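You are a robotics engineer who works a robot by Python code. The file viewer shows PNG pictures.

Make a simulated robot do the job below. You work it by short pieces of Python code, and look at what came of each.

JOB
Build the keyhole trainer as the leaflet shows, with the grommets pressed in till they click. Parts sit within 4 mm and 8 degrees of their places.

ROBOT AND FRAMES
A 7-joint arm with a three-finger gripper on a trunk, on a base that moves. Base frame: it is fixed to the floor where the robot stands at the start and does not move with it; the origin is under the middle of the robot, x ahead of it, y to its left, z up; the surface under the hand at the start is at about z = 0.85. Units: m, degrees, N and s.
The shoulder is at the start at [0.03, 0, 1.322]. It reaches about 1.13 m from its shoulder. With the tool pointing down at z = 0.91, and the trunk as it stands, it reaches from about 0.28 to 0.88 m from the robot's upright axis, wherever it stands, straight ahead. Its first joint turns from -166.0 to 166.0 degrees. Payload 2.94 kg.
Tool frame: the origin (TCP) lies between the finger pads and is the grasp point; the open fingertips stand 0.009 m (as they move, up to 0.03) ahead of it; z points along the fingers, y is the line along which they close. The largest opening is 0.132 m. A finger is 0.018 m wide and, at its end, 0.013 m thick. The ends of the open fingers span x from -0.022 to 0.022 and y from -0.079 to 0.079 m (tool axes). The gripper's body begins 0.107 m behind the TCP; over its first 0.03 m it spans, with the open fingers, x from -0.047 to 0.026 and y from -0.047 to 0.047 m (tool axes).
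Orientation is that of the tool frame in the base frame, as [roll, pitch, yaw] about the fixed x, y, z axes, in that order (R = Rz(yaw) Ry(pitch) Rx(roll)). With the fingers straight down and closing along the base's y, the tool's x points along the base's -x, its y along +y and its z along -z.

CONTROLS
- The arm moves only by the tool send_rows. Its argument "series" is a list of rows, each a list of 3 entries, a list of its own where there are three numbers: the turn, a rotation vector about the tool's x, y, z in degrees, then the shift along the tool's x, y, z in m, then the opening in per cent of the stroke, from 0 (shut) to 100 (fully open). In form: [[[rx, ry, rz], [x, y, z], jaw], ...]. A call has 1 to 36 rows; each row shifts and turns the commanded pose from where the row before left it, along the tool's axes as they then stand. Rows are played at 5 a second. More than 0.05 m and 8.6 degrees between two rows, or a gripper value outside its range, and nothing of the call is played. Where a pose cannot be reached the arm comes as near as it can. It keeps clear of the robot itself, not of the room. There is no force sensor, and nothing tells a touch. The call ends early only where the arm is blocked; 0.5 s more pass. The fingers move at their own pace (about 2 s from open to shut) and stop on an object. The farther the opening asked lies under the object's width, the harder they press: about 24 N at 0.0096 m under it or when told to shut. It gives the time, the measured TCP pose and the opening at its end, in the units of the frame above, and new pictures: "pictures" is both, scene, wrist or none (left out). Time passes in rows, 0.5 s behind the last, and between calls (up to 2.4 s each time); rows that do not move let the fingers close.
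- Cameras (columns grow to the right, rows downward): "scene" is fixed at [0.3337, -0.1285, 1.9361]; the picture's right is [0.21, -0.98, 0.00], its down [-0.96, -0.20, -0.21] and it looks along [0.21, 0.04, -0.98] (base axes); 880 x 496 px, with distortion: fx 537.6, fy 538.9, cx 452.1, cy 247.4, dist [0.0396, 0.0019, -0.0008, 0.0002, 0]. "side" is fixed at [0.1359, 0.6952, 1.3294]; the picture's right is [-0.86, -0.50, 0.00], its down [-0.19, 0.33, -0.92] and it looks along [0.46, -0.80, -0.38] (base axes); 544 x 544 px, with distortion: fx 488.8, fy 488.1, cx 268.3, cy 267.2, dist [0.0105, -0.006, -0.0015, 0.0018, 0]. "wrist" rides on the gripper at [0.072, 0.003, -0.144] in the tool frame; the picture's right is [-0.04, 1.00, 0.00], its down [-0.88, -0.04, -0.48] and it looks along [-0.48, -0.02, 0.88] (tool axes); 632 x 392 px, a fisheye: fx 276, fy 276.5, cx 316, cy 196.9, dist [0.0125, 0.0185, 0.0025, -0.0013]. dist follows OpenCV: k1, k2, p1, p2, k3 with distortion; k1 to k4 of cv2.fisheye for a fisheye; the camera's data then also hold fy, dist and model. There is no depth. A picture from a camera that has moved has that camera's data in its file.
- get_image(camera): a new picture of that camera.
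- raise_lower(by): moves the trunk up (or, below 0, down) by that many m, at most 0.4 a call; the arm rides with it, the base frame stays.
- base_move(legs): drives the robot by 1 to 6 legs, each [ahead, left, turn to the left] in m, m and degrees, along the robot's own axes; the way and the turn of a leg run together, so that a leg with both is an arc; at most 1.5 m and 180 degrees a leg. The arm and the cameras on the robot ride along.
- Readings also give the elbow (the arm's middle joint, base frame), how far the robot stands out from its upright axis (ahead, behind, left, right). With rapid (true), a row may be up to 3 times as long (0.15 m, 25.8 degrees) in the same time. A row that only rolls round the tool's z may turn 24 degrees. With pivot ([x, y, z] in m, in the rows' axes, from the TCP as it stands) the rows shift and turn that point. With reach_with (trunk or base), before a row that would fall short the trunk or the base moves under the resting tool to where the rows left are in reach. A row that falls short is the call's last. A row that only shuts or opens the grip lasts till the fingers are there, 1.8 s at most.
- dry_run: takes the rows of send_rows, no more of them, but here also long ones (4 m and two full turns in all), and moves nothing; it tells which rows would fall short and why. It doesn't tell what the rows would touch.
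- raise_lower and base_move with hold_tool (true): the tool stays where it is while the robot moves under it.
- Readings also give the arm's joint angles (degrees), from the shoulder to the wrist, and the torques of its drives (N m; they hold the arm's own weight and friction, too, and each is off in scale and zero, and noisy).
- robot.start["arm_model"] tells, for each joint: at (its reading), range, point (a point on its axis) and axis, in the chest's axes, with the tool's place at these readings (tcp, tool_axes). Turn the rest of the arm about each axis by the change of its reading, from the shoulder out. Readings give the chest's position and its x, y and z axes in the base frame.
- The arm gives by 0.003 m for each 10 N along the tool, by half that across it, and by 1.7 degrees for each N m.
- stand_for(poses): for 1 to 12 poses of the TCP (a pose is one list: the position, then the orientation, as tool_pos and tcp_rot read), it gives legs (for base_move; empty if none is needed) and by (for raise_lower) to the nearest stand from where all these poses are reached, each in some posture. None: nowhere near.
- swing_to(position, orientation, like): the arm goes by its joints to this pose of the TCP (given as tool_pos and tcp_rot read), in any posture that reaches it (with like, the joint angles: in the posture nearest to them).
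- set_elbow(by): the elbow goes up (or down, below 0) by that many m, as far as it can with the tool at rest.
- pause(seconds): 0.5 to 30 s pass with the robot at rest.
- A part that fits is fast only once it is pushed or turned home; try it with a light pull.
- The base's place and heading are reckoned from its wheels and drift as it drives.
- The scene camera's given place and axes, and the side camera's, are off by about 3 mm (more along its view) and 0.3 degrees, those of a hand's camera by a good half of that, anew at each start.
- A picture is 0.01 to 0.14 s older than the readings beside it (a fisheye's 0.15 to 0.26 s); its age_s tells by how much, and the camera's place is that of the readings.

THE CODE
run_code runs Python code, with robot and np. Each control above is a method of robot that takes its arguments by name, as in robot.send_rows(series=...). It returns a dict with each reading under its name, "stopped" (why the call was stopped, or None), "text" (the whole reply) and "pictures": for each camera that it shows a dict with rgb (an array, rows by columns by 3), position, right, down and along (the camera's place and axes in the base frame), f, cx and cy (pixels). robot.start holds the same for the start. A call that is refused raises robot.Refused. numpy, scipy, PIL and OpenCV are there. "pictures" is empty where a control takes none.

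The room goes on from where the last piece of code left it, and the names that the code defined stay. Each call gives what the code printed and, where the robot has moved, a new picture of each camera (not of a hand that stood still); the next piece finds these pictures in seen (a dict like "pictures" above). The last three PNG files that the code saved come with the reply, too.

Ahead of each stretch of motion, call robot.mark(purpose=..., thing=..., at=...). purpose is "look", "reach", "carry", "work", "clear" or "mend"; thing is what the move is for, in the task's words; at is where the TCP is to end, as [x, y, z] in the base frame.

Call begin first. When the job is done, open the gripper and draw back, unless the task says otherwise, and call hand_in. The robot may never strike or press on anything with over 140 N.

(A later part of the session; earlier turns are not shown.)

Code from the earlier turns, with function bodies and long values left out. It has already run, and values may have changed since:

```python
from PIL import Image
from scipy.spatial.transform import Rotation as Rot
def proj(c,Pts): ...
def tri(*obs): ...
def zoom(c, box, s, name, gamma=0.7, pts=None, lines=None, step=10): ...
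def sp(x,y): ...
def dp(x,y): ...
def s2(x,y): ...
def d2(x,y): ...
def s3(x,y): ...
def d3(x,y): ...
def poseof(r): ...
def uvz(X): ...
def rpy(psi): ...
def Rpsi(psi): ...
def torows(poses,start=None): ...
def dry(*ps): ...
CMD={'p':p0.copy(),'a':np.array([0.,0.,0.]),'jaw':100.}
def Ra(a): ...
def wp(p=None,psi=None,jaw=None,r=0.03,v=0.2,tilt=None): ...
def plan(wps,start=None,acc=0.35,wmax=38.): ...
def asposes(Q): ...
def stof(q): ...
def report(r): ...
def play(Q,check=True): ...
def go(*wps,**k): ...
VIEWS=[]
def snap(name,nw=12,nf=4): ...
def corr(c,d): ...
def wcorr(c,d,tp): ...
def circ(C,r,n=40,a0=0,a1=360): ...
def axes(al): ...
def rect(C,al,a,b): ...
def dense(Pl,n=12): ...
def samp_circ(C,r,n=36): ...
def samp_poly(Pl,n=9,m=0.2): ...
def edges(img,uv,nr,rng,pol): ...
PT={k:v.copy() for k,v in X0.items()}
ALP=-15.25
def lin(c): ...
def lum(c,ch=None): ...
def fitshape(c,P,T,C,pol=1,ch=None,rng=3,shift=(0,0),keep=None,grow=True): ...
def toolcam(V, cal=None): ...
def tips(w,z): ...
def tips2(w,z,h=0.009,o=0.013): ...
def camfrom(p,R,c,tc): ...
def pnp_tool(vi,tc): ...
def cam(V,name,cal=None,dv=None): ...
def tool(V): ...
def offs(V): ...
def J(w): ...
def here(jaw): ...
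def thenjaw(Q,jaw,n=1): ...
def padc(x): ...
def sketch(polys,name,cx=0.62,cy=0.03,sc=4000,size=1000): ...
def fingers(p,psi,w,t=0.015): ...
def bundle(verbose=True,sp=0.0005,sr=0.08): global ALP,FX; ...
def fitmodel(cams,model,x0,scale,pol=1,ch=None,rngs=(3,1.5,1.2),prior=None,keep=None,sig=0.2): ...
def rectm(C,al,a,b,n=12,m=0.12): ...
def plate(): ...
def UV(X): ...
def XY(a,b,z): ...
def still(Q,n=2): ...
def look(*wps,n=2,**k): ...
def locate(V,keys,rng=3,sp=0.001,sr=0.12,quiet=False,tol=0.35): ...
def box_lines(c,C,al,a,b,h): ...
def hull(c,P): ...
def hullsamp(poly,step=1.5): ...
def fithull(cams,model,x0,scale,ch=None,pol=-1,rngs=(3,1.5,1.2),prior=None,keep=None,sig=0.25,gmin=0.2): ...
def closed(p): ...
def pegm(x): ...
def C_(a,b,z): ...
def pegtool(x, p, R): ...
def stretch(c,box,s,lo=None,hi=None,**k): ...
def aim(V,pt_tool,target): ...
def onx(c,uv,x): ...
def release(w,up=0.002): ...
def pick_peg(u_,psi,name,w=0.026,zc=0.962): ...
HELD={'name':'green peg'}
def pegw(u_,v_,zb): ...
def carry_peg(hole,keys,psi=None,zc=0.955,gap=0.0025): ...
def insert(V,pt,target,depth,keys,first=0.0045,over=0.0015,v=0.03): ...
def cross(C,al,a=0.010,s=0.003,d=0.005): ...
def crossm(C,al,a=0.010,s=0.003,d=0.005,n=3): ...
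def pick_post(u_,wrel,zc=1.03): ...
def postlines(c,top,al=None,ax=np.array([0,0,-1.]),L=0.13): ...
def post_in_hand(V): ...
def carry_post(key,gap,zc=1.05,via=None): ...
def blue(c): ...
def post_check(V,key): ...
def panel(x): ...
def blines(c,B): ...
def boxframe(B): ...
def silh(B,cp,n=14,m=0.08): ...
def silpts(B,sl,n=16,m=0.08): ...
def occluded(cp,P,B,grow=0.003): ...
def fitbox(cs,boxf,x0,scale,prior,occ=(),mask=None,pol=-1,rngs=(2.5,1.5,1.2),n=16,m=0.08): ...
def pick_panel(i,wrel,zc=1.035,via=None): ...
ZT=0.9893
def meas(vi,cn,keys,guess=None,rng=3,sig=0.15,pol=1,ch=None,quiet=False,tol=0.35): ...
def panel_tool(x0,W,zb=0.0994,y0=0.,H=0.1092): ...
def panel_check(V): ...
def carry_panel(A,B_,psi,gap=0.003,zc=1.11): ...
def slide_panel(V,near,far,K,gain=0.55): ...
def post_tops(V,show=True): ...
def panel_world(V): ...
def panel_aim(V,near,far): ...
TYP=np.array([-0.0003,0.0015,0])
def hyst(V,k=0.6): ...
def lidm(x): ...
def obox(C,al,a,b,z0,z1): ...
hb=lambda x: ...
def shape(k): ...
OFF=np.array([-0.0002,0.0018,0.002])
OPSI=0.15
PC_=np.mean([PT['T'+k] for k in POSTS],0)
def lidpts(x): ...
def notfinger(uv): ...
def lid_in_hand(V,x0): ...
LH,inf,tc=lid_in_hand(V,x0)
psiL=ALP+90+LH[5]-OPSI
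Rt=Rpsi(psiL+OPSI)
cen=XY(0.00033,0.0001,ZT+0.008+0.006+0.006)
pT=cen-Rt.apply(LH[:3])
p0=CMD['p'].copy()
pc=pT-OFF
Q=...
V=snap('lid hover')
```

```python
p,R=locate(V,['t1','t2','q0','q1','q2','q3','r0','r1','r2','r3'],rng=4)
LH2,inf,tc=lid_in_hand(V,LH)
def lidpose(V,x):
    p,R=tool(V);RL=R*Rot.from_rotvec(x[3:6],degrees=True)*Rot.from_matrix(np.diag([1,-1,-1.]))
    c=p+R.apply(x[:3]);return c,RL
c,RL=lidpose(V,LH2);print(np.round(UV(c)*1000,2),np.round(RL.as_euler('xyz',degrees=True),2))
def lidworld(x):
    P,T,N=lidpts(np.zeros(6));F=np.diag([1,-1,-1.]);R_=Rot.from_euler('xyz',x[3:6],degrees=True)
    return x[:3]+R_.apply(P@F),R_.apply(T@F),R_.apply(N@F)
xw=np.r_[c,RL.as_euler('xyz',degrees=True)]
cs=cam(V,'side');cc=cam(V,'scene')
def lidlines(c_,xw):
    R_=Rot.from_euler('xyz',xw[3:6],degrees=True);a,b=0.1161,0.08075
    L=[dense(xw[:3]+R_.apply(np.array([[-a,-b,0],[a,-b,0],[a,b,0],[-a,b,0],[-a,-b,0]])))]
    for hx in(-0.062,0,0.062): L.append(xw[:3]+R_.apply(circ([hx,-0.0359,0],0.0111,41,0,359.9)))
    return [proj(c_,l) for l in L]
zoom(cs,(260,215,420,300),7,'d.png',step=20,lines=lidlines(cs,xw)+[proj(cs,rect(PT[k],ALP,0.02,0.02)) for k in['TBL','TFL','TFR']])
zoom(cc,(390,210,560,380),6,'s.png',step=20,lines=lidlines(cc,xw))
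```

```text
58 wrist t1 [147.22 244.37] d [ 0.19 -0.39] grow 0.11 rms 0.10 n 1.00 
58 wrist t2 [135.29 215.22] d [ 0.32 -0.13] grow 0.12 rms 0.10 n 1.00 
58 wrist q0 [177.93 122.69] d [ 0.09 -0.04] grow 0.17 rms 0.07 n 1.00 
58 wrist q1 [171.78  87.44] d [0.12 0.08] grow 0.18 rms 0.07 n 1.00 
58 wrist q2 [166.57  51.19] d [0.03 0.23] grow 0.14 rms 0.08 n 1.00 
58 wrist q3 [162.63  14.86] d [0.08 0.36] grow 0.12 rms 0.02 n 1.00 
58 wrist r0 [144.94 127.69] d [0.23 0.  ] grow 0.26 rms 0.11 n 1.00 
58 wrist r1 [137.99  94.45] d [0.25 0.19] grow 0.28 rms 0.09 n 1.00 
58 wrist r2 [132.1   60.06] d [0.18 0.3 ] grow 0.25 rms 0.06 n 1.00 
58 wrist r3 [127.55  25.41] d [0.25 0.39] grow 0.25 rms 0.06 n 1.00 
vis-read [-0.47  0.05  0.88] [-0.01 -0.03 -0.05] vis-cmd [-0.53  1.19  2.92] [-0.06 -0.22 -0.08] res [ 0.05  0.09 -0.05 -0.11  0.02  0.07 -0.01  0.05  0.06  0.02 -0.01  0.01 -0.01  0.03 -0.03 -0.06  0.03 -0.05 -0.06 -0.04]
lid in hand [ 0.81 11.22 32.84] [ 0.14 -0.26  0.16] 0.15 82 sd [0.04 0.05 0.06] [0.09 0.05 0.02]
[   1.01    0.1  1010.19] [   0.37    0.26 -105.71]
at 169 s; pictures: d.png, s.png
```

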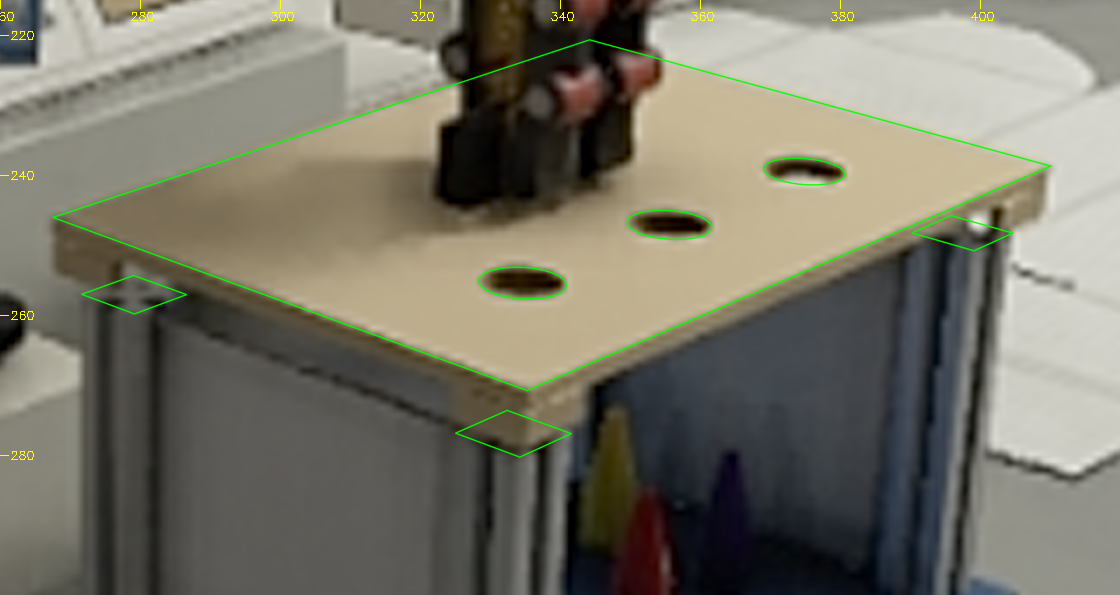

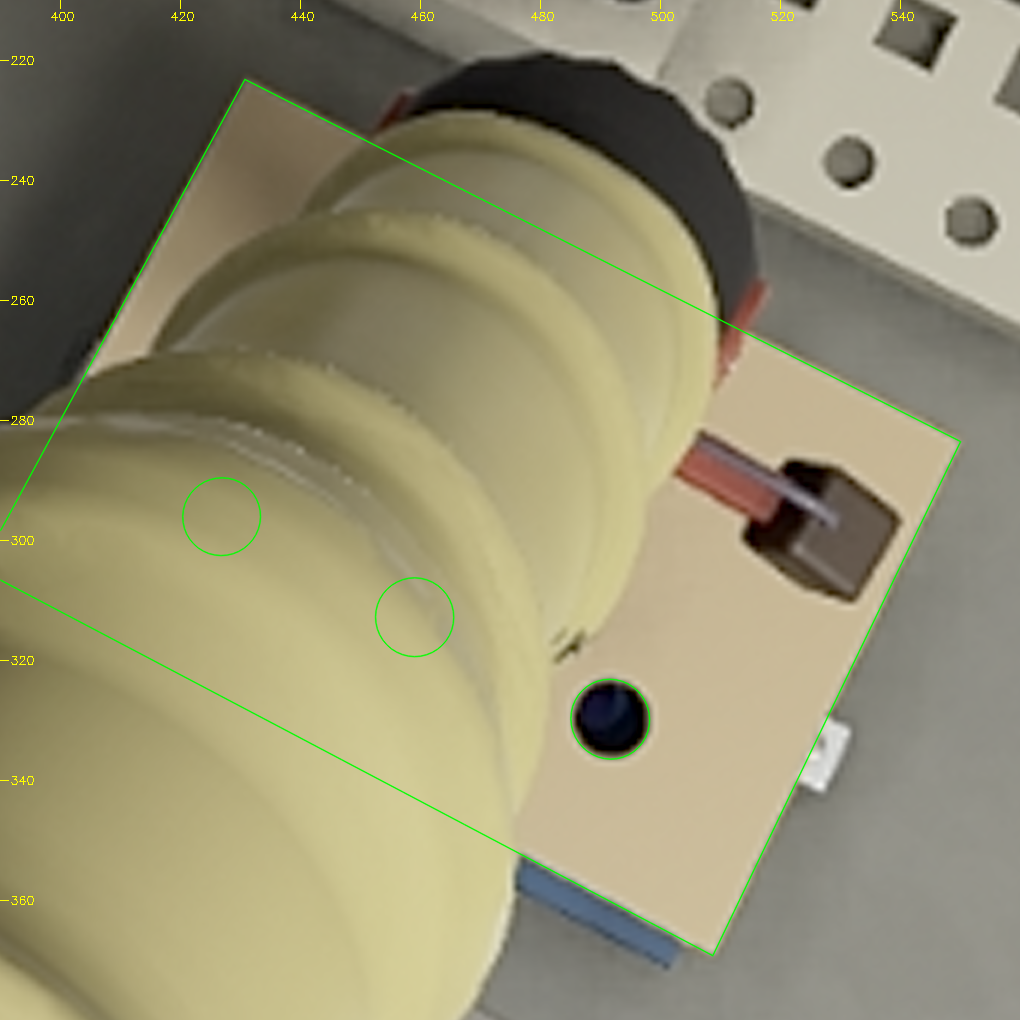

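```python
LH=LH2
tgt=XY(0.00033,0.0001,ZT+0.006)
e=tgt-c;print(e*1000)
p0=CMD['p'].copy()
robot.mark(purpose='carry',thing='lid',at=(p0+OFF+e).tolist())
exy=np.r_[e[:2]*0.6,0]
look(wp(p0+exy+[0,0,-0.004],psi=CMD['a'][0]+0.12,v=0.03,r=0.002),wp(p0+exy+[0,0,-0.0118],v=0.02),n=2)
V=snap('lid start in')
KL=['t1','t2','q0','q1','q2','q3','r0','r1','r2','r3']
p,R=locate(V,KL,rng=4,quiet=True)
LH2,inf,tc=lid_in_hand(V,LH)
c,RL=lidpose(V,LH2);print(np.round(UV(c)*1000,2),np.round(RL.as_euler('xyz',degrees=True),2))
xw=np.r_[c,RL.as_euler('xyz',degrees=True)];cs=cam(V,'side')
zoom(cs,(260,215,420,300),7,'d.png',step=20)
```

```text
[  0.1816   0.6532 -14.893 ]
t 170.3 pos [ 0.4715 -0.1351  1.0312] err mm [0.4 2.1 2.8] roterr [-0.12 -0.07  0.25] w 0.014 stop None
   q [17.3, 9.3, 40.9, 103.4, 0.1, 26.1, -92.3] tau [-0.81, -23.37, -16.78, -8.41, 0.22, 0.36, 0.34] chest [0.0063, -0.0012, 1.3206]
vis-read [-0.41 -0.32  0.04] [ 0.01  0.01 -0.02] vis-cmd [0.03 1.74 2.88] [-0.11 -0.06  0.23] res [ 0.02  0.04 -0.02 -0.08 -0.05  0.04  0.01 -0.03  0.02 -0.05  0.02  0.    0.04  0.06 -0.    0.05  0.   -0.04 -0.03  0.01]
lid in hand [ 0.83 11.22 32.81] [ 0.15 -0.27  0.16] 0.14 82 sd [0.04 0.05 0.06] [0.09 0.05 0.02]
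[  0.08   0.41 998.42] [   0.24    0.18 -105.28]
at 170 s; pictures: scene, wrist, side, d.png
```

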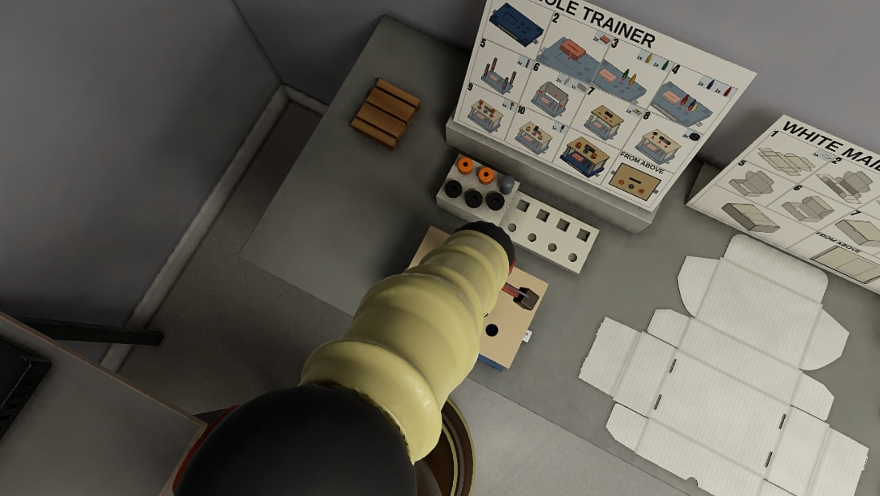

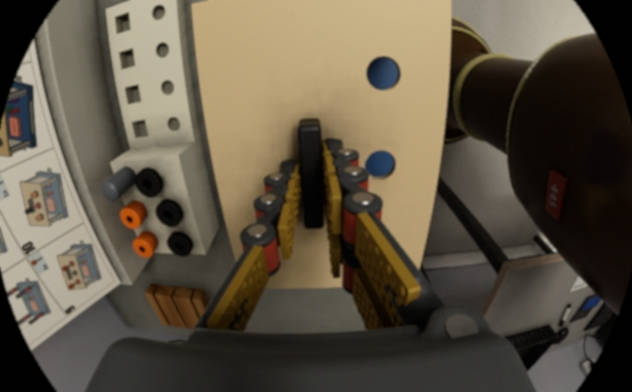

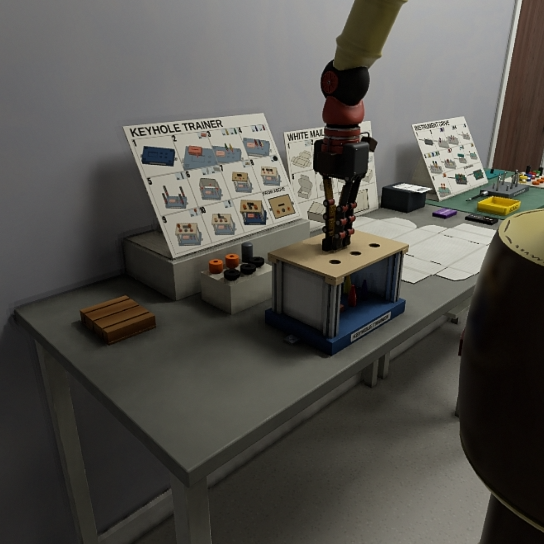

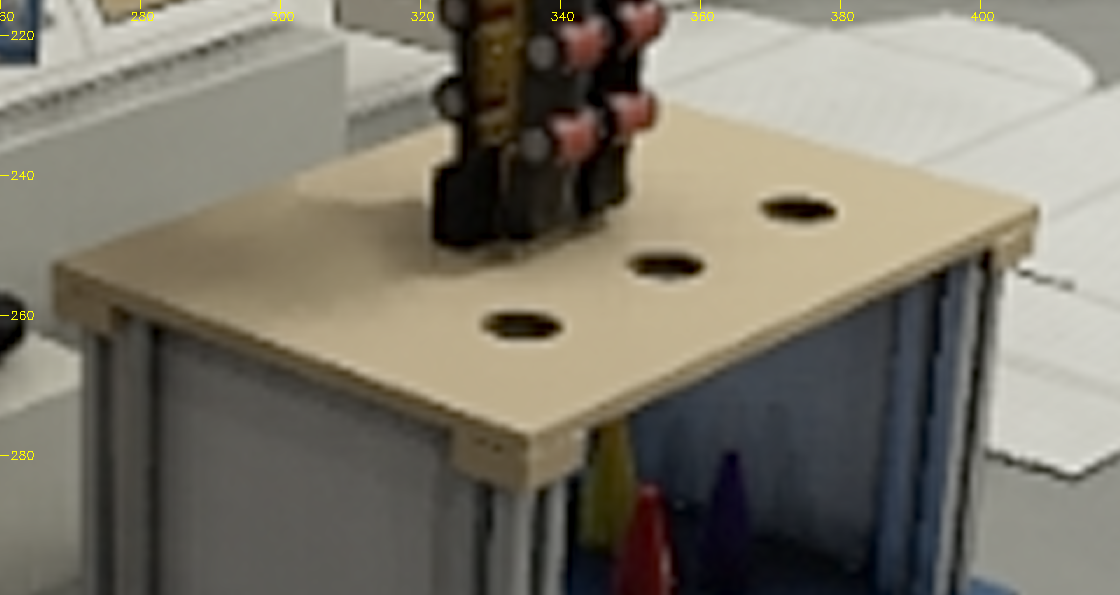

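```python
p0=CMD['p'].copy()
robot.mark(purpose='carry',thing='lid',at=(p0+OFF+[0,0,-0.003]).tolist())
look(wp(p0+[0,0,-0.0048],v=0.02),n=1)
V=snap('lid seated')
p,R=locate(V,KL,rng=4,quiet=True)
LH2,inf,tc=lid_in_hand(V,LH)
c,RL=lidpose(V,LH2);print(np.round(UV(c)*1000,2),np.round(RL.as_euler('xyz',degrees=True),2))
xw=np.r_[c,RL.as_euler('xyz',degrees=True)];cs=cam(V,'side')
zoom(cs,(260,215,420,300),7,'d.png',step=20)
```

```text
t 171.0 pos [ 0.4719 -0.1346  1.0287] err mm [0.8 2.6 5.1] roterr [-0.19  0.05  0.25] w 0.014 stop None
   q [17.2, 9.8, 41.0, 103.1, -0.3, 25.9, -91.7] tau [-2.01, -20.63, -15.14, -8.36, 0.14, 0.35, 0.34] chest [0.0058, -0.0011, 1.3206]
vis-read [-0.62 -1.34 -0.36] [-0.04  0.04 -0.09] vis-cmd [0.21 1.21 4.78] [-0.23  0.09  0.16] res [ 0.08  0.04 -0.06 -0.07 -0.04  0.05 -0.05  0.04  0.04 -0.03  0.03  0.03  0.04  0.   -0.01 -0.02  0.03 -0.06 -0.05 -0.  ]
lid in hand [ 0.81 11.27 32.84] [ 0.19 -0.23  0.13] 0.13 82 sd [0.04 0.05 0.06] [0.09 0.06 0.03]
[  0.6    0.61 995.51] [   0.16   -0.02 -105.32]
at 171 s; pictures: scene, wrist, side, d.png
```

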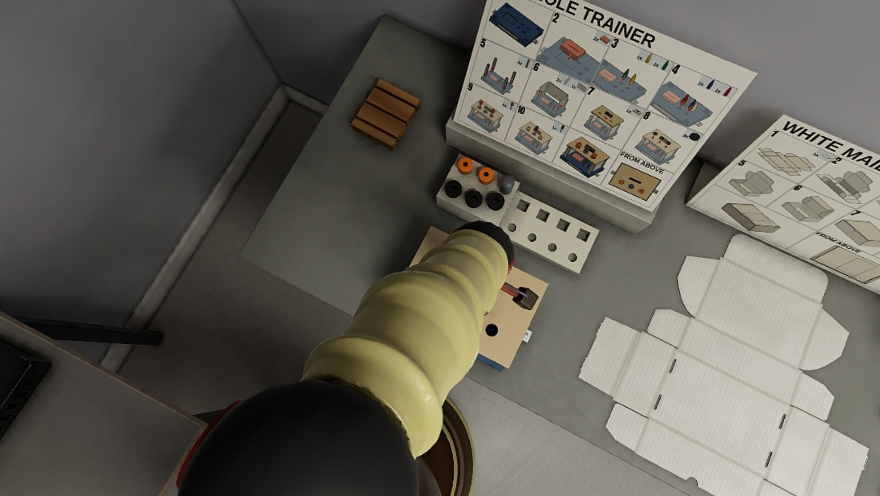

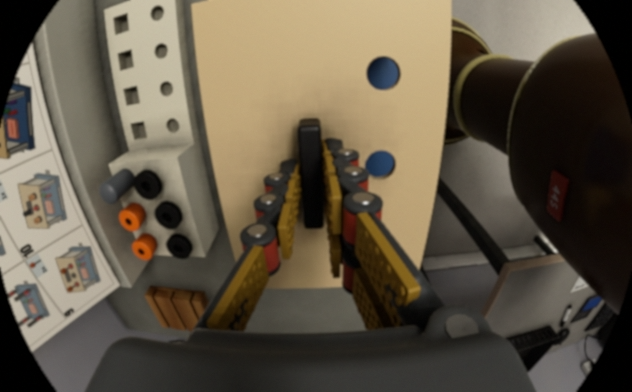

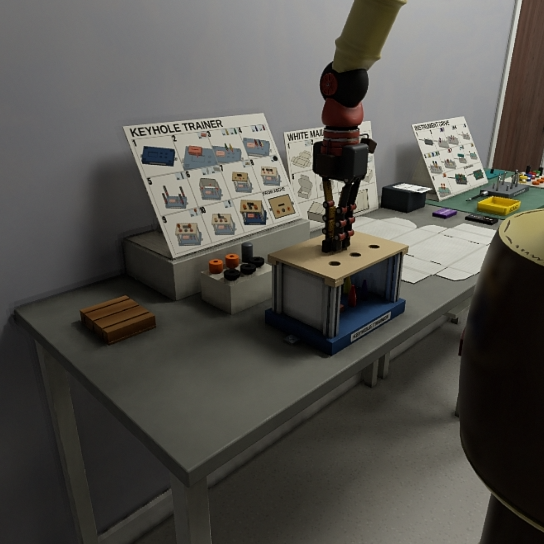

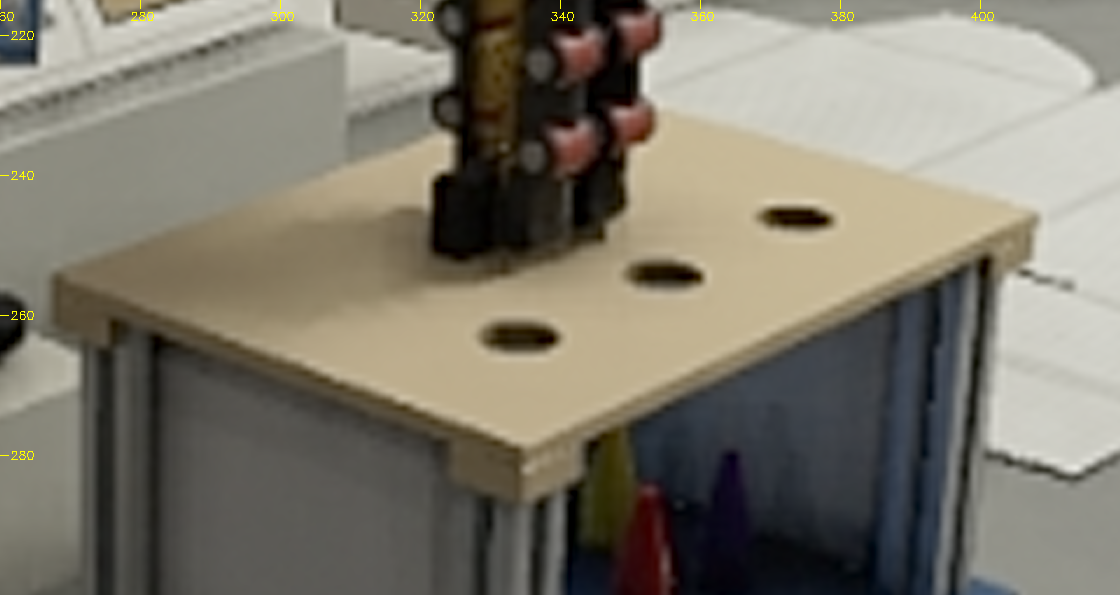

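```python
LIDW=xw.copy()
print([(i,v['name']) for i,v in enumerate(VIEWS)])
gc=PT['g2']
rows=[]
cand=[]
for i,Vv in enumerate(VIEWS):
    if 'dv' not in Vv: continue
    cw=cam(Vv,'wrist');uv=proj(cw,[PT['g1'],PT['g2'],PT['g3']]);d=np.linalg.norm(np.array(cw['position'])-gc)
    ok=notfinger(uv)&(uv[:,0]>30)&(uv[:,0]<600)
    el=np.degrees(np.arcsin((cw['position'][2]-gc[2])/d))
    if ok.any(): cand.append(i);print(i,Vv['name'],np.round(uv[1]),ok,round(d,3),round(el),np.round(UV(np.array(cw['position']))*1000))
```

```text
[(0, 'start'), (1, 'overbase'), (2, 'overpad'), (3, 'gripPad'), (4, 'overpad2'), (5, 'gripPad2'), (6, 'overRecess'), (7, 'padIn'), (8, 'padEase'), (9, 'padIn2'), (10, 'padFree'), (11, 'gripG'), (12, 'hovG'), (13, 'inG'), (14, 'inG2'), (15, 'inG3'), (16, 'gripY'), (17, 'hov'), (18, 'start in'), (19, 'in'), (20, 'gripP'), (21, 'hov'), (22, 'start in'), (23, 'in'), (24, 'gripR'), (25, 'hov'), (26, 'start in'), (27, 'in'), (28, 'gripPost1'), (29, 'hovPost'), (30, 'start in'), (31, 'in'), (32, 'post1 in'), (33, 'gripPost2'), (34, 'hovPost'), (35, 'start in'), (36, 'in'), (37, 'gripPost3'), (38, 'hovPost'), (39, 'start in'), (40, 'in'), (41, 'gripPost4'), (42, 'hovPost'), (43, 'start in'), (44, 'in'), (45, 'gripPan1'), (46, 'hovPanel'), (47, 'panel start'), (48, 'panel in'), (49, 'gripPan2'), (50, 'hovPanel'), (51, 'panel start'), (52, 'panel in'), (53, 'gripPan3'), (54, 'hovBack'), (55, 'panel start'), (56, 'panel in'), (57, 'gripLid'), (58, 'lid hover'), (59, 'lid start in'), (60, 'lid seated')]
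0 start [480. 298.] [ True  True False] 0.597 31 [ 329. -130. 1239.]
2 overpad [235. -34.] [ True False False] 0.171 66 [-146.  167. 1087.]
3 gripPad [181. -86.] [ True False False] 0.119 52 [-148.  167. 1025.]
4 overpad2 [ 75. -36.] [ True False False] 0.18 41 [-194.  113. 1050.]
5 gripPad2 [ 40. -46.] [ True False False] 0.165 35 [-193.  114. 1026.]
6 overRecess [ 84. 240.] [ True  True  True] 0.249 32 [  24.   -5. 1061.]
7 padIn [ 78. 246.] [ True  True  True] 0.243 30 [  24.   -4. 1052.]
8 padEase [ 77. 247.] [ True  True  True] 0.243 30 [  24.   -4. 1052.]
9 padIn2 [ 76. 249.] [ True  True  True] 0.243 30 [  23.   -4. 1052.]
10 padFree [ 94. 229.] [ True  True  True] 0.258 35 [  25.   -6. 1077.]
12 hovG [142. 293.] [ True  True  True] 0.278 31 [  94.   15. 1074.]
13 inG [138. 304.] [False  True  True] 0.27 29 [  94.   18. 1061.]
14 inG2 [136. 307.] [False  True  True] 0.269 28 [  94.   16. 1058.]
15 inG3 [132. 314.] [False  True  True] 0.266 26 [  95.   16. 1049.]
17 hov [103. 285.] [ True  True  True] 0.286 28 [ 132.   39. 1064.]
18 start in [100. 290.] [ True  True  True] 0.283 27 [ 132.   39. 1058.]
19 in [ 95. 297.] [ True  True  True] 0.28 25 [ 133.   39. 1049.]
21 hov [123. 323.] [False  True  True] 0.324 24 [ 134.  -26. 1064.]
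22 start in [122. 330.] [False False  True] 0.321 23 [ 135.  -25. 1056.]
23 in [118. 335.] [False False  True] 0.318 22 [ 134.  -25. 1049.]
25 hov [105. 296.] [ True  True  True] 0.3 27 [  94.  -26. 1065.]
26 start in [101. 303.] [False  True  True] 0.296 25 [  94.  -25. 1056.]
27 in [ 98. 308.] [False  True  True] 0.293 24 [  94.  -25. 1050.]
29 hovPost [ 66. 156.] [ True  True  True] 0.325 38 [ -27.  -71. 1129.]
30 start in [ 62. 160.] [ True  True  True] 0.32 37 [ -25.  -70. 1122.]
31 in [ 51. 166.] [ True  True False] 0.31 34 [ -26.  -69. 1106.]
32 post1 in [ 50. 166.] [ True  True False] 0.31 34 [ -27.  -71. 1104.]
34 hovPost [133. 299.] [ True  True  True] 0.407 29 [ 174.  -70. 1130.]
35 start in [132. 302.] [ True  True  True] 0.403 29 [ 173.  -69. 1124.]
36 in [126. 312.] [False  True  True] 0.395 26 [ 173.  -70. 1106.]
38 hovPost [221. 304.] [False False  True] 0.34 36 [ 171.   61. 1130.]
39 start in [219. 309.] [False False  True] 0.337 35 [ 172.   60. 1124.]
40 in [216. 323.] [False False  True] 0.327 32 [ 171.   60. 1105.]
42 hovPost [167. 140.] [ True  True  True] 0.237 56 [ -27.   59. 1128.]
43 start in [165. 141.] [ True  True  True] 0.233 56 [ -27.   61. 1123.]
44 in [155. 148.] [ True  True  True] 0.219 53 [ -28.   60. 1106.]
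46 hovPanel [438. 243.] [ True  True  True] 0.43 45 [  97.  -70. 1234.]
47 panel start [438. 247.] [ True  True False] 0.424 44 [  94.  -71. 1226.]
48 panel in [468. 303.] [ True False False] 0.357 32 [  95.  -70. 1118.]
54 hovBack [225. 191.] [ True  True  True] 0.357 58 [  71.   60. 1232.]
55 panel start [223. 192.] [ True  True  True] 0.351 57 [  70.   60. 1226.]
56 panel in [193. 247.] [ True  True  True] 0.267 44 [  71.   60. 1117.]
58 lid hover [173. 211.] [ True  True  True] 0.342 48 [  72.    5. 1184.]
59 lid start in [167. 215.] [ True  True  True] 0.332 46 [  71.    6. 1172.]
60 lid seated [166. 217.] [ True  True  True] 0.33 46 [  71.    7. 1169.]
at 171 s; pictures: none, as the robot has not moved
```

```python
tiles=[]
for i in [6,10,17,44,56,4]:
    cw=cam(VIEWS[i],'wrist');uv=proj(cw,PT['g1'] if i==4 else PT['g2'])[0]
    x0,y0=int(uv[0])-50,max(0,int(uv[1])-50)
    tiles.append(zoom(cw,(x0,y0,x0+100,y0+100),5,None,gamma=0.5,step=20))
Image.fromarray(np.vstack([np.hstack(tiles[:3]),np.hstack(tiles[3:])])).save('g.png')
Vs=snap('tmp',nw=2,nf=24);VIEWS.pop()
zoom(Vs['side'],(195,235,285,315),12,'d.png',gamma=0.5)
zoom(Vs['scene'],(425,140,535,235),10,'s.png',gamma=0.5)
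```

```text
at 171 s; pictures: g.png, d.png, s.png
```

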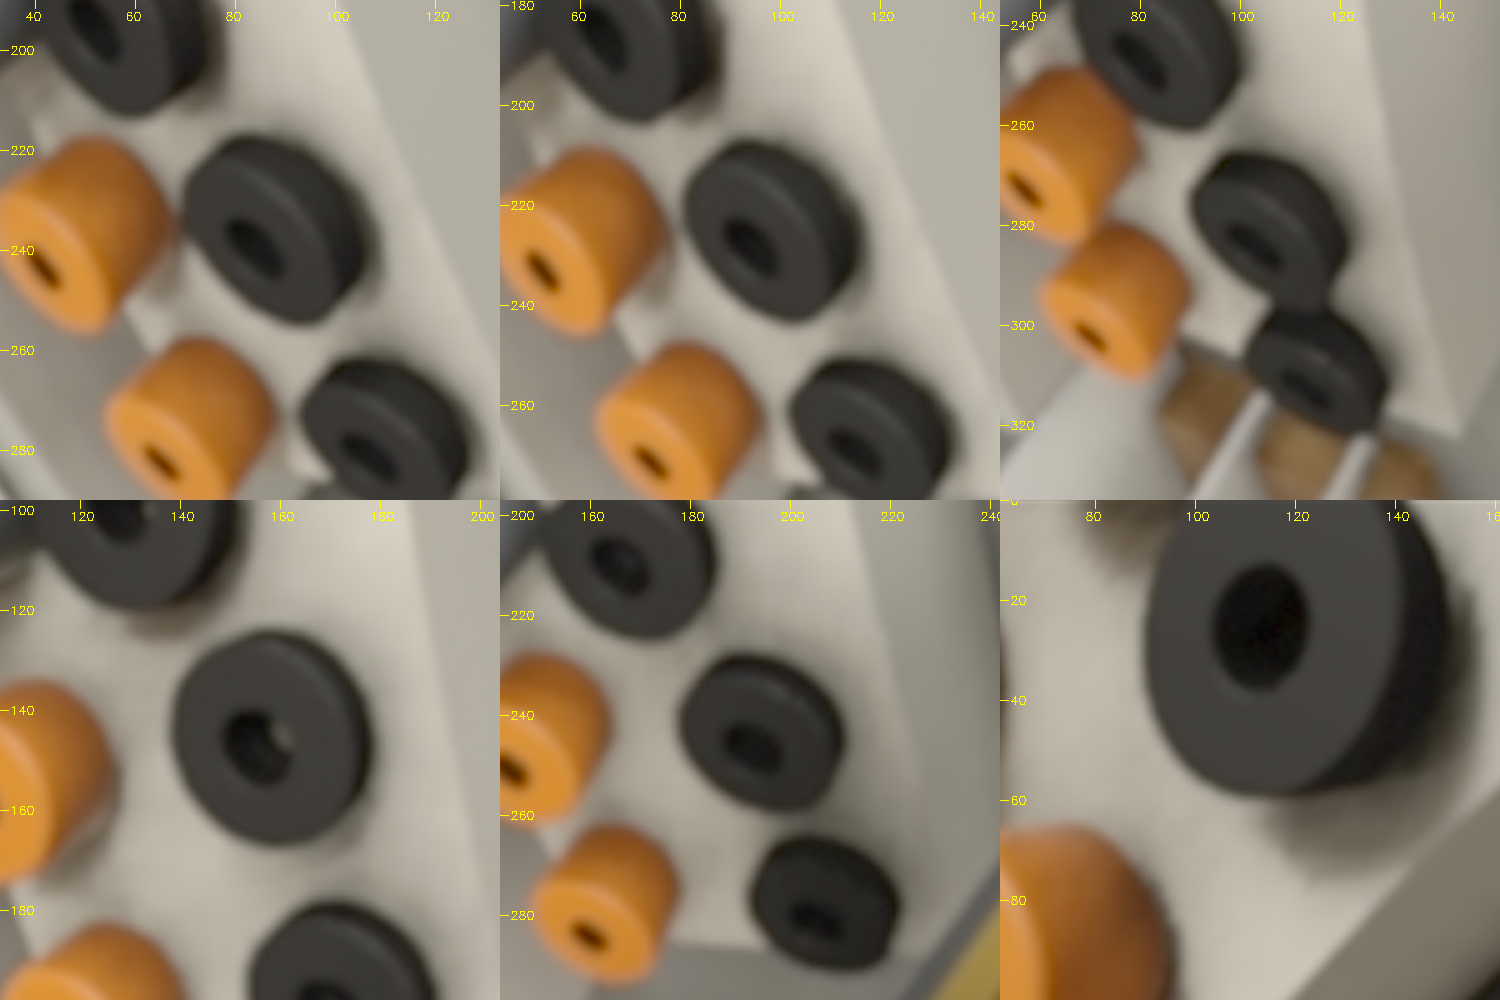

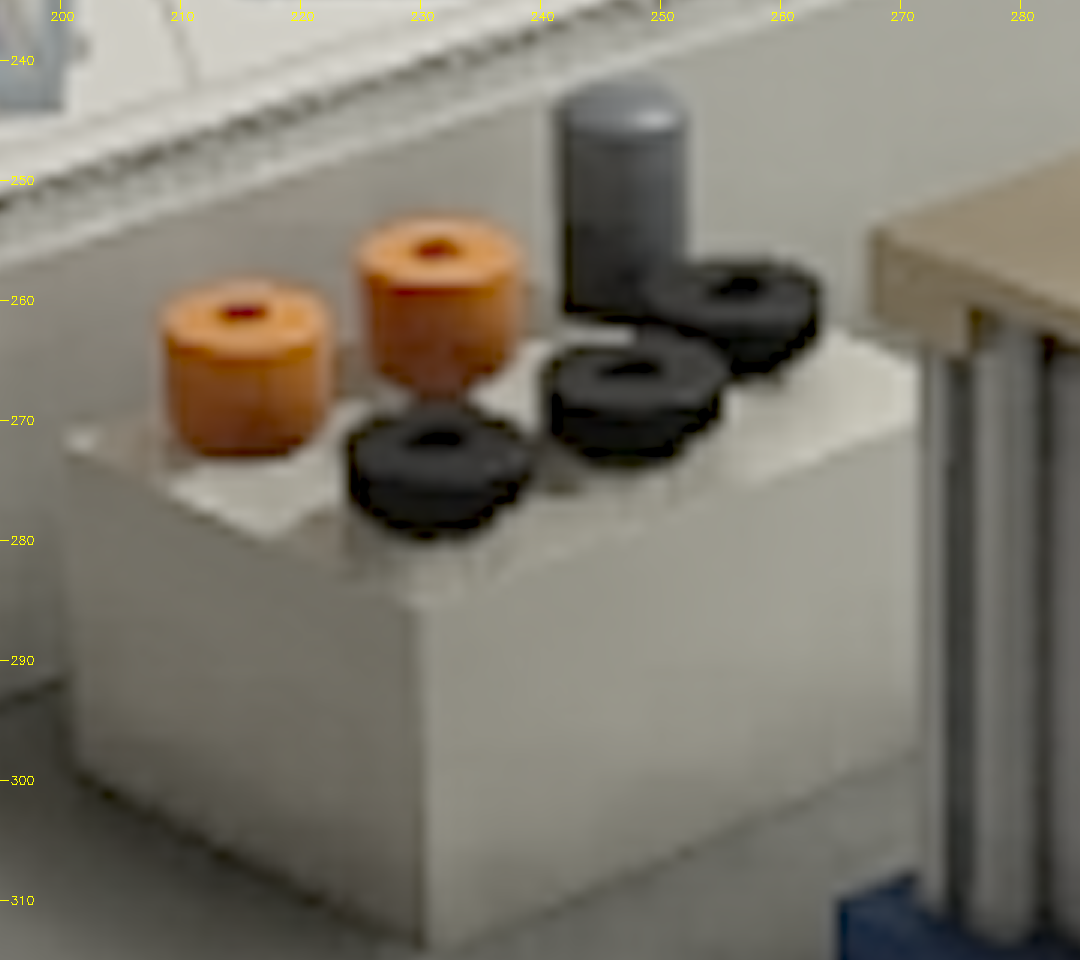

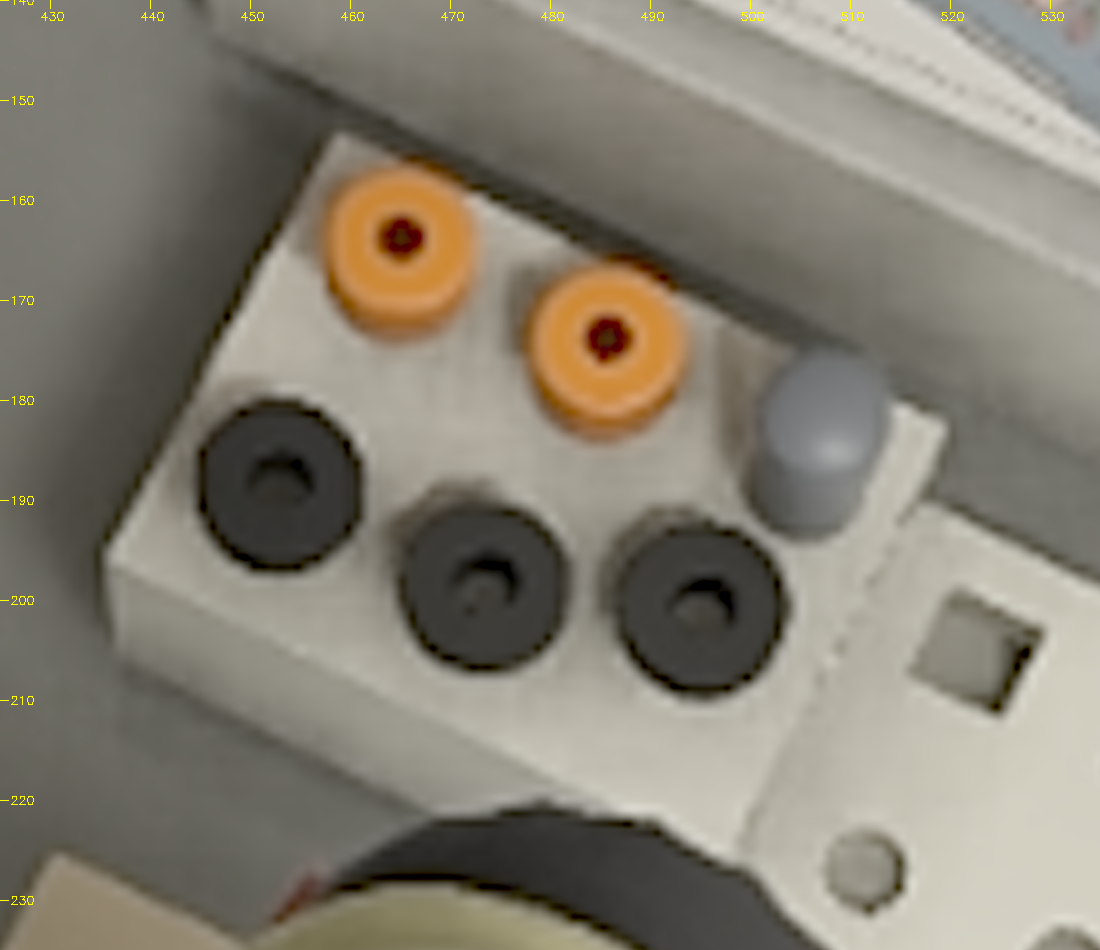

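```python
def grom(x,stem=True):
    # x: cx,cy,ztop,Rf,hf,Rs,hs
    C=np.array(x[:3]);ch=0.0007
    L=[circ(C,x[3]-ch,48),circ(C-[0,0,ch],x[3],48),circ(C-[0,0,x[4]-ch],x[3],48),circ(C-[0,0,x[4]],x[3]-ch,48)]
    if stem: L.append(circ(C-[0,0,x[4]+x[6]],x[5],32))
    return np.vstack(L)
def others(c,k):
    Hs=[]
    for kk in ['g1','g2','g3']:
        if kk!=k and kk in GR: Hs.append(hull(c,grom(GR[kk]))[1])
    for kk,r,h in [('t1',0.015,0.025),('t2',0.015,0.025),('scope',0.012,0.041)]:
        Hs.append(hull(c,np.vstack([circ(PT[kk],r),circ(PT[kk]-[0,0,h],r)]))[1])
    return Hs
GR={k:np.r_[PT[k],0.017,0.009,0.011,0.007] for k in['g1','g2','g3']}
for k,vs in [('g1',[2,4,5,6,10,42,44,54,56,58,60]),('g2',[6,10,29,42,44,54,56,58,60]),('g3',[6,10,17,42,44,54,56,58,60])]:
    cams=[cam(VIEWS[i],'wrist') for i in vs]+[cam(Vs,'scene')]
    Hs=[others(c_,k) for c_ in cams]
    def keep(uv,j):
        ok=np.ones(len(uv),bool)
        for eq in Hs[j]: ok&=(uv@eq[:,:2].T+eq[:,2]).max(1)>2.5
        if cams[j]['model']=='fisheye': ok&=notfinger(uv)
        return ok
    x,inf=fithull(cams,lambda x:grom(x,False),GR[k][:5],[.001]*5,pol=1,keep=keep)
    print(k,np.round(UV(x[:3])*1000,2),np.round(x[3:]*1000,2),round(inf['rms'],2),inf['n'],np.round(inf['sd']*1000,2))
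    GR[k][:5]=x
tiles=[]
for i in [6,10,17,44,56,4]:
    cw=cam(VIEWS[i],'wrist');uv=proj(cw,PT['g1'] if i==4 else PT['g2'])[0]
    x0,y0=int(uv[0])-50,max(0,int(uv[1])-50)
    tiles.append(zoom(cw,(x0,y0,x0+100,y0+100),5,None,gamma=0.5,step=20,lines=[closed(hull(cw,grom(GR[k],False))[0]) for k in GR]+[proj(cw,circ(GR[k][:3],0.0065,30,0,359.9)) for k in GR]))
Image.fromarray(np.vstack([np.hstack(tiles[:3]),np.hstack(tiles[3:])])).save('g.png')
cs=cam(Vs,'side')
zoom(cs,(195,235,285,315),12,'d.png',gamma=0.5,lines=[closed(hull(cs,grom(GR[k],False))[0]) for k in GR]+[proj(cs,circ(np.r_[GR[k][:2],0.914],0.011,30,0,359.9)) for k in GR])
```

```text
g1 [-121.89  181.2   930.41] [17.1  10.33] 0.19 679 [0.02 0.02 0.03 0.02 0.07]
g2 [-76.98 181.21 930.33] [17.12 10.38] 0.16 562 [0.06 0.03 0.07 0.02 0.09]
g3 [-37.21 196.43 930.34] [17.07 10.42] 0.17 451 [0.05 0.02 0.07 0.03 0.09]
at 171 s; pictures: g.png, d.png
```

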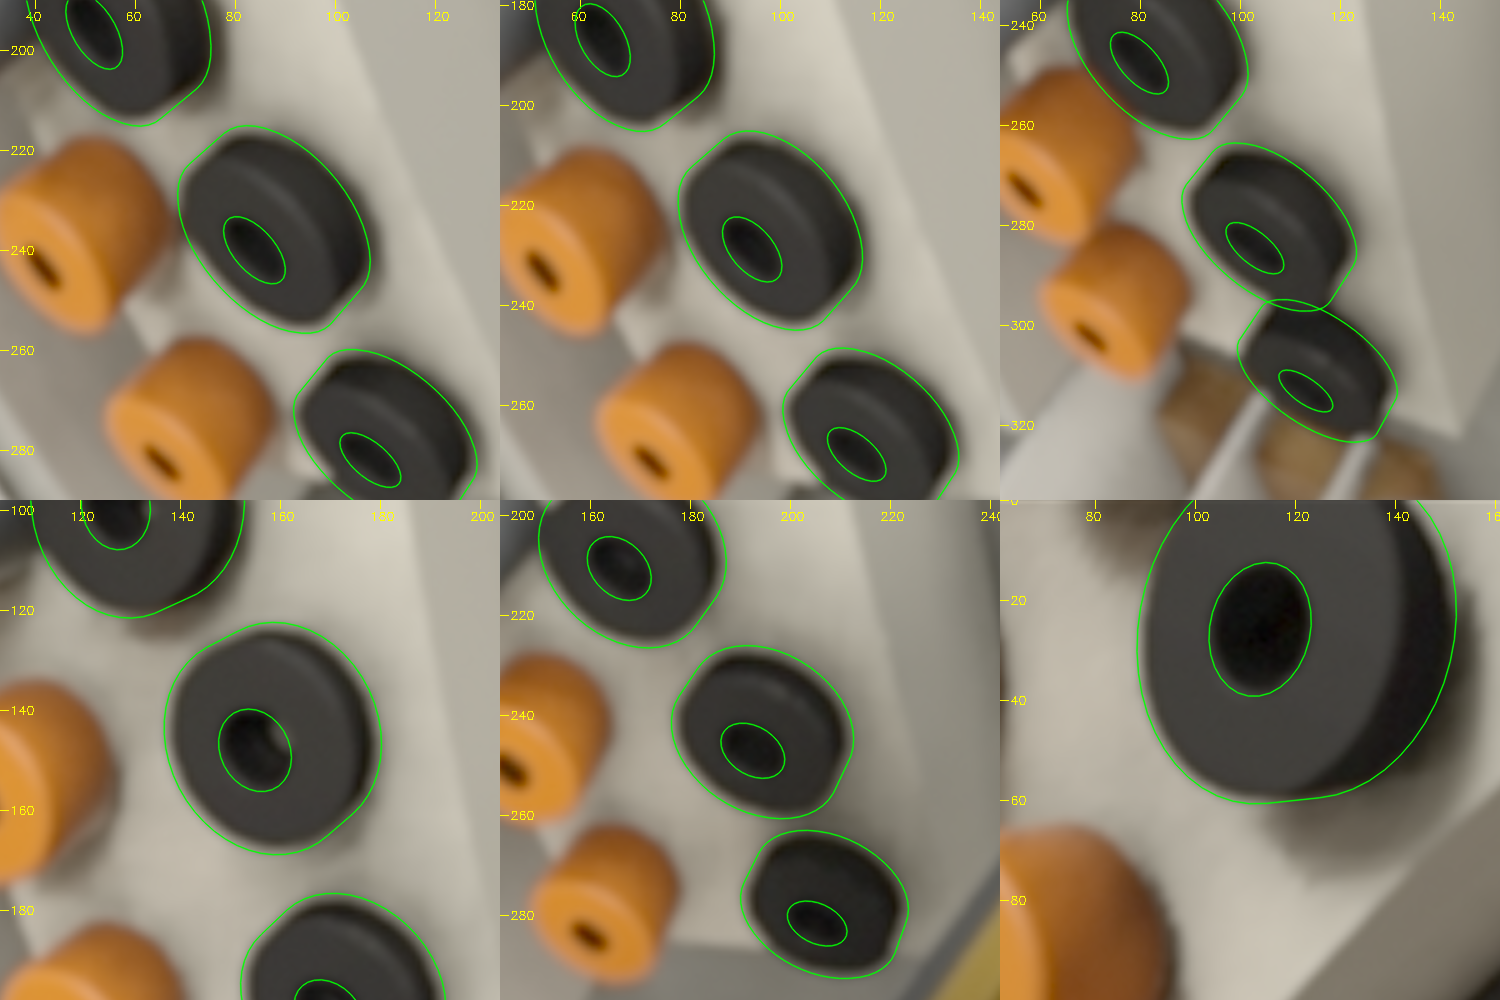

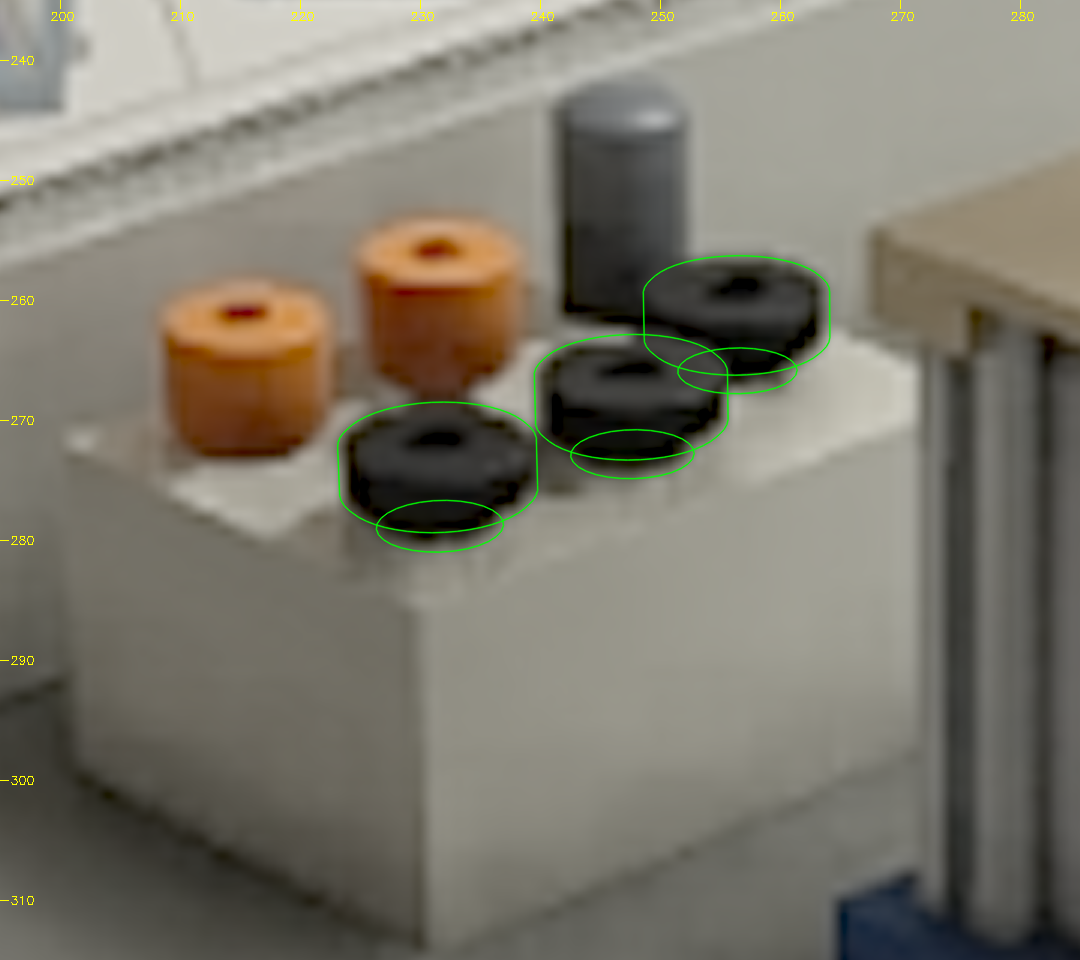

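```python
for k in GR: PT[k]=GR[k][:3].copy();GR[k][3:]=[0.017,0.010,0.0105,0.006]
OB={'g1':(-121.9,181.2,17),'g2':(-77,181.2,17),'g3':(-37.2,196.4,17),'t1':(-121.9,233.2,15),'t2':(-76.9,233.2,15),'scope':(-31.5,234.2,12)}
def gap(k,psi,gone,w,th=18):
    a=np.radians(psi-ALP);d=np.array([np.cos(a),np.sin(a)]);n=np.array([-d[1],d[0]]);c0=np.array(OB[k][:2]);g=[]
    for kk,(u,v,r) in OB.items():
        if kk==k or kk in gone: continue
        q=np.array([u,v])-c0;s,t=q@d,q@n
        for lo,hi,hw in((OB[k][2],w/2+th,9),(-w/2-th,-OB[k][2],22)):
            g.append(np.hypot(max(lo-s,0,s-hi),max(abs(t)-hw,0))-r)
    return min(g)
for k,gone,w in[('g1',[],41),('g2',[],40),('g2',['g1'],41),('g3',['g1'],41),('g3',['g1','g2'],41),('t1',['g1','g2','g3'],38),('t2',['g1','g2','g3','t1'],38)]:
    print(k,gone,[(p,round(gap(k,p,gone,w))) for p in range(-70,140,10)])
V=VIEWS[57];cs=cam(V,'side');p,R=tool(V)
zoom(cs,(190,295,250,380),12,'d.png',gamma=0.5,lines=[proj(cs,p+R.apply(np.array([[x,y,0.0297],[x,y,-0.02]]))) for x,y in[(-0.009,-0.007),(-0.009,-0.020),(-0.022,0.007),(-0.022,0.020)]])
```

```text
g1 [] [(-70, -6), (-60, 0), (-50, -1), (-40, -7), (-30, -12), (-20, -11), (-10, -11), (0, -11), (10, -6), (20, 0), (30, 6), (40, 6), (50, 0), (60, -2), (70, -2), (80, -2), (90, -2), (100, 1), (110, -2), (120, -8), (130, -14)]
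g2 [] [(-70, -6), (-60, -8), (-50, -14), (-40, -14), (-30, -12), (-20, -10), (-10, -13), (0, -13), (10, -14), (20, -13), (30, -8), (40, -2), (50, 1), (60, -2), (70, -1), (80, -1), (90, -2), (100, 1), (110, 3), (120, 0), (130, -4)]
g2 ['g1'] [(-70, -6), (-60, 0), (-50, 6), (-40, 4), (-30, -1), (-20, -8), (-10, -14), (0, -13), (10, -13), (20, -14), (30, -8), (40, -2), (50, 0), (60, -3), (70, -2), (80, -2), (90, -2), (100, 1), (110, 3), (120, 0), (130, -4)]
g3 ['g1'] [(-70, -7), (-60, -3), (-50, -4), (-40, -9), (-30, -14), (-20, -17), (-10, -14), (0, -13), (10, -13), (20, -14), (30, -17), (40, -15), (50, -11), (60, -12), (70, -12), (80, -12), (90, -5), (100, 0), (110, 0), (120, 1), (130, 0)]
g3 ['g1', 'g2'] [(-70, -7), (-60, -3), (-50, 0), (-40, -2), (-30, -5), (-20, -3), (-10, 3), (0, 9), (10, 11), (20, 6), (30, 1), (40, -4), (50, -11), (60, -12), (70, -12), (80, -12), (90, -5), (100, 0), (110, 0), (120, 1), (130, 0)]
t1 ['g1', 'g2', 'g3'] [(-70, 13), (-60, 8), (-50, 1), (-40, -5), (-30, -8), (-20, -7), (-10, -7), (0, -8), (10, -4), (20, 2), (30, 8), (40, 13), (50, 17), (60, 19), (70, 14), (80, 10), (90, 7), (100, 4), (110, 0), (120, -5), (130, -12)]
t2 ['g1', 'g2', 'g3', 't1'] [(-70, 17), (-60, 12), (-50, 6), (-40, -1), (-30, -5), (-20, -4), (-10, -4), (0, -5), (10, -1), (20, 5), (30, 11), (40, 16), (50, 20), (60, 23), (70, 18), (80, 14), (90, 10), (100, 7), (110, 4), (120, -1), (130, -7)]
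at 171 s; pictures: d.png
```

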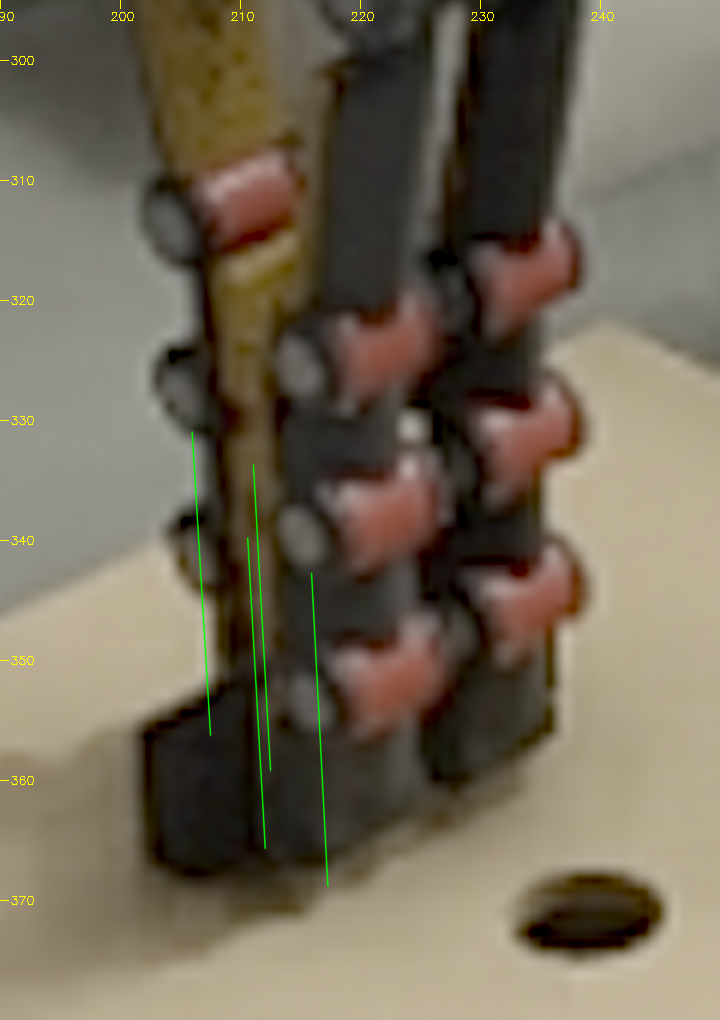

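```python
p0=CMD['p'].copy()
robot.mark(purpose='clear',thing='lid',at=(p0+OFF+[0,0,0.035]).tolist())
Q=release(0.028,up=0.0015);play(Q)
OFF=np.array([-0.0002,0.0015,0.0026])
ZG=0.9203+0.0025+0.0297
pg=PT['g1'].copy();pg[2]=ZG
robot.mark(purpose='reach',thing='grommet',at=pg.tolist())
pc=pg-OFF;p0=CMD['p'].copy()
Q=plan([wp(p0+[0,0,0.042],v=0.12,r=0.014),wp(np.r_[pc[:2],1.062],psi=35,jaw=J(0.042),v=0.2,r=0.05),wp(pc+[0,0,0.022],v=0.12)])
for q in Q: print(np.round(UV(q[:3])*1000,1),np.round(q[3:],1))
play(still(Q,3))
V=snap('over g1')
zoom(V['wrist'],(0,0,632,392),2,'w.png',step=50)
```

```text
t 172.1 pos [ 0.4712 -0.1368  1.0278] err mm [0.1 0.4 2.7] roterr [-0.19  0.05  0.25] w 0.0275 stop None
   q [17.2, 9.8, 41.0, 103.0, -0.3, 25.9, -91.8] tau [-0.82, -21.92, -15.49, -7.68, 0.27, 0.4, 0.26] chest [0.006, -0.0011, 1.3206]
[   0.8   12.  1032.4] [74.6  0.   0.  21.2]
[   0.8   12.  1051.9] [74.6  0.   0.  21.2]
[ -10.2   27.4 1066.6] [71.1  0.   0.  22.2]
[ -32.1   58.1 1065.7] [63.9  0.   0.  24.1]
[ -54.2   89.1 1064.8] [56.7  0.   0.  26. ]
[ -76.4  120.1 1063.8] [49.4  0.   0.  28. ]
[ -98.3  150.8 1062.1] [42.2  0.   0.  29.9]
[-114.8  173.8 1046.8] [36.9  0.   0.  31.3]
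[-120.2  181.3 1021.9] [35.1  0.   0.  31.8]
[-120.5  181.8  998.8] [35.   0.   0.  31.8]
[-120.5  181.8  979.2] [35.   0.   0.  31.8]
[-120.5  181.8  971.9] [35.   0.   0.  31.8]
t 175.2 pos [ 0.6672 -0.0632  0.9747] err mm [0.1 2.5 2.8] roterr [-0.12  0.16  0.3 ] w 0.0423 stop None
   q [5.7, 35.1, 32.5, 75.2, -0.1, 37.0, -40.9] tau [-0.77, -31.34, -18.27, -10.82, 0.23, 0.32, 0.29] chest [0.0077, 0.0003, 1.3203]
at 175 s; pictures: scene, wrist, side, w.png
```

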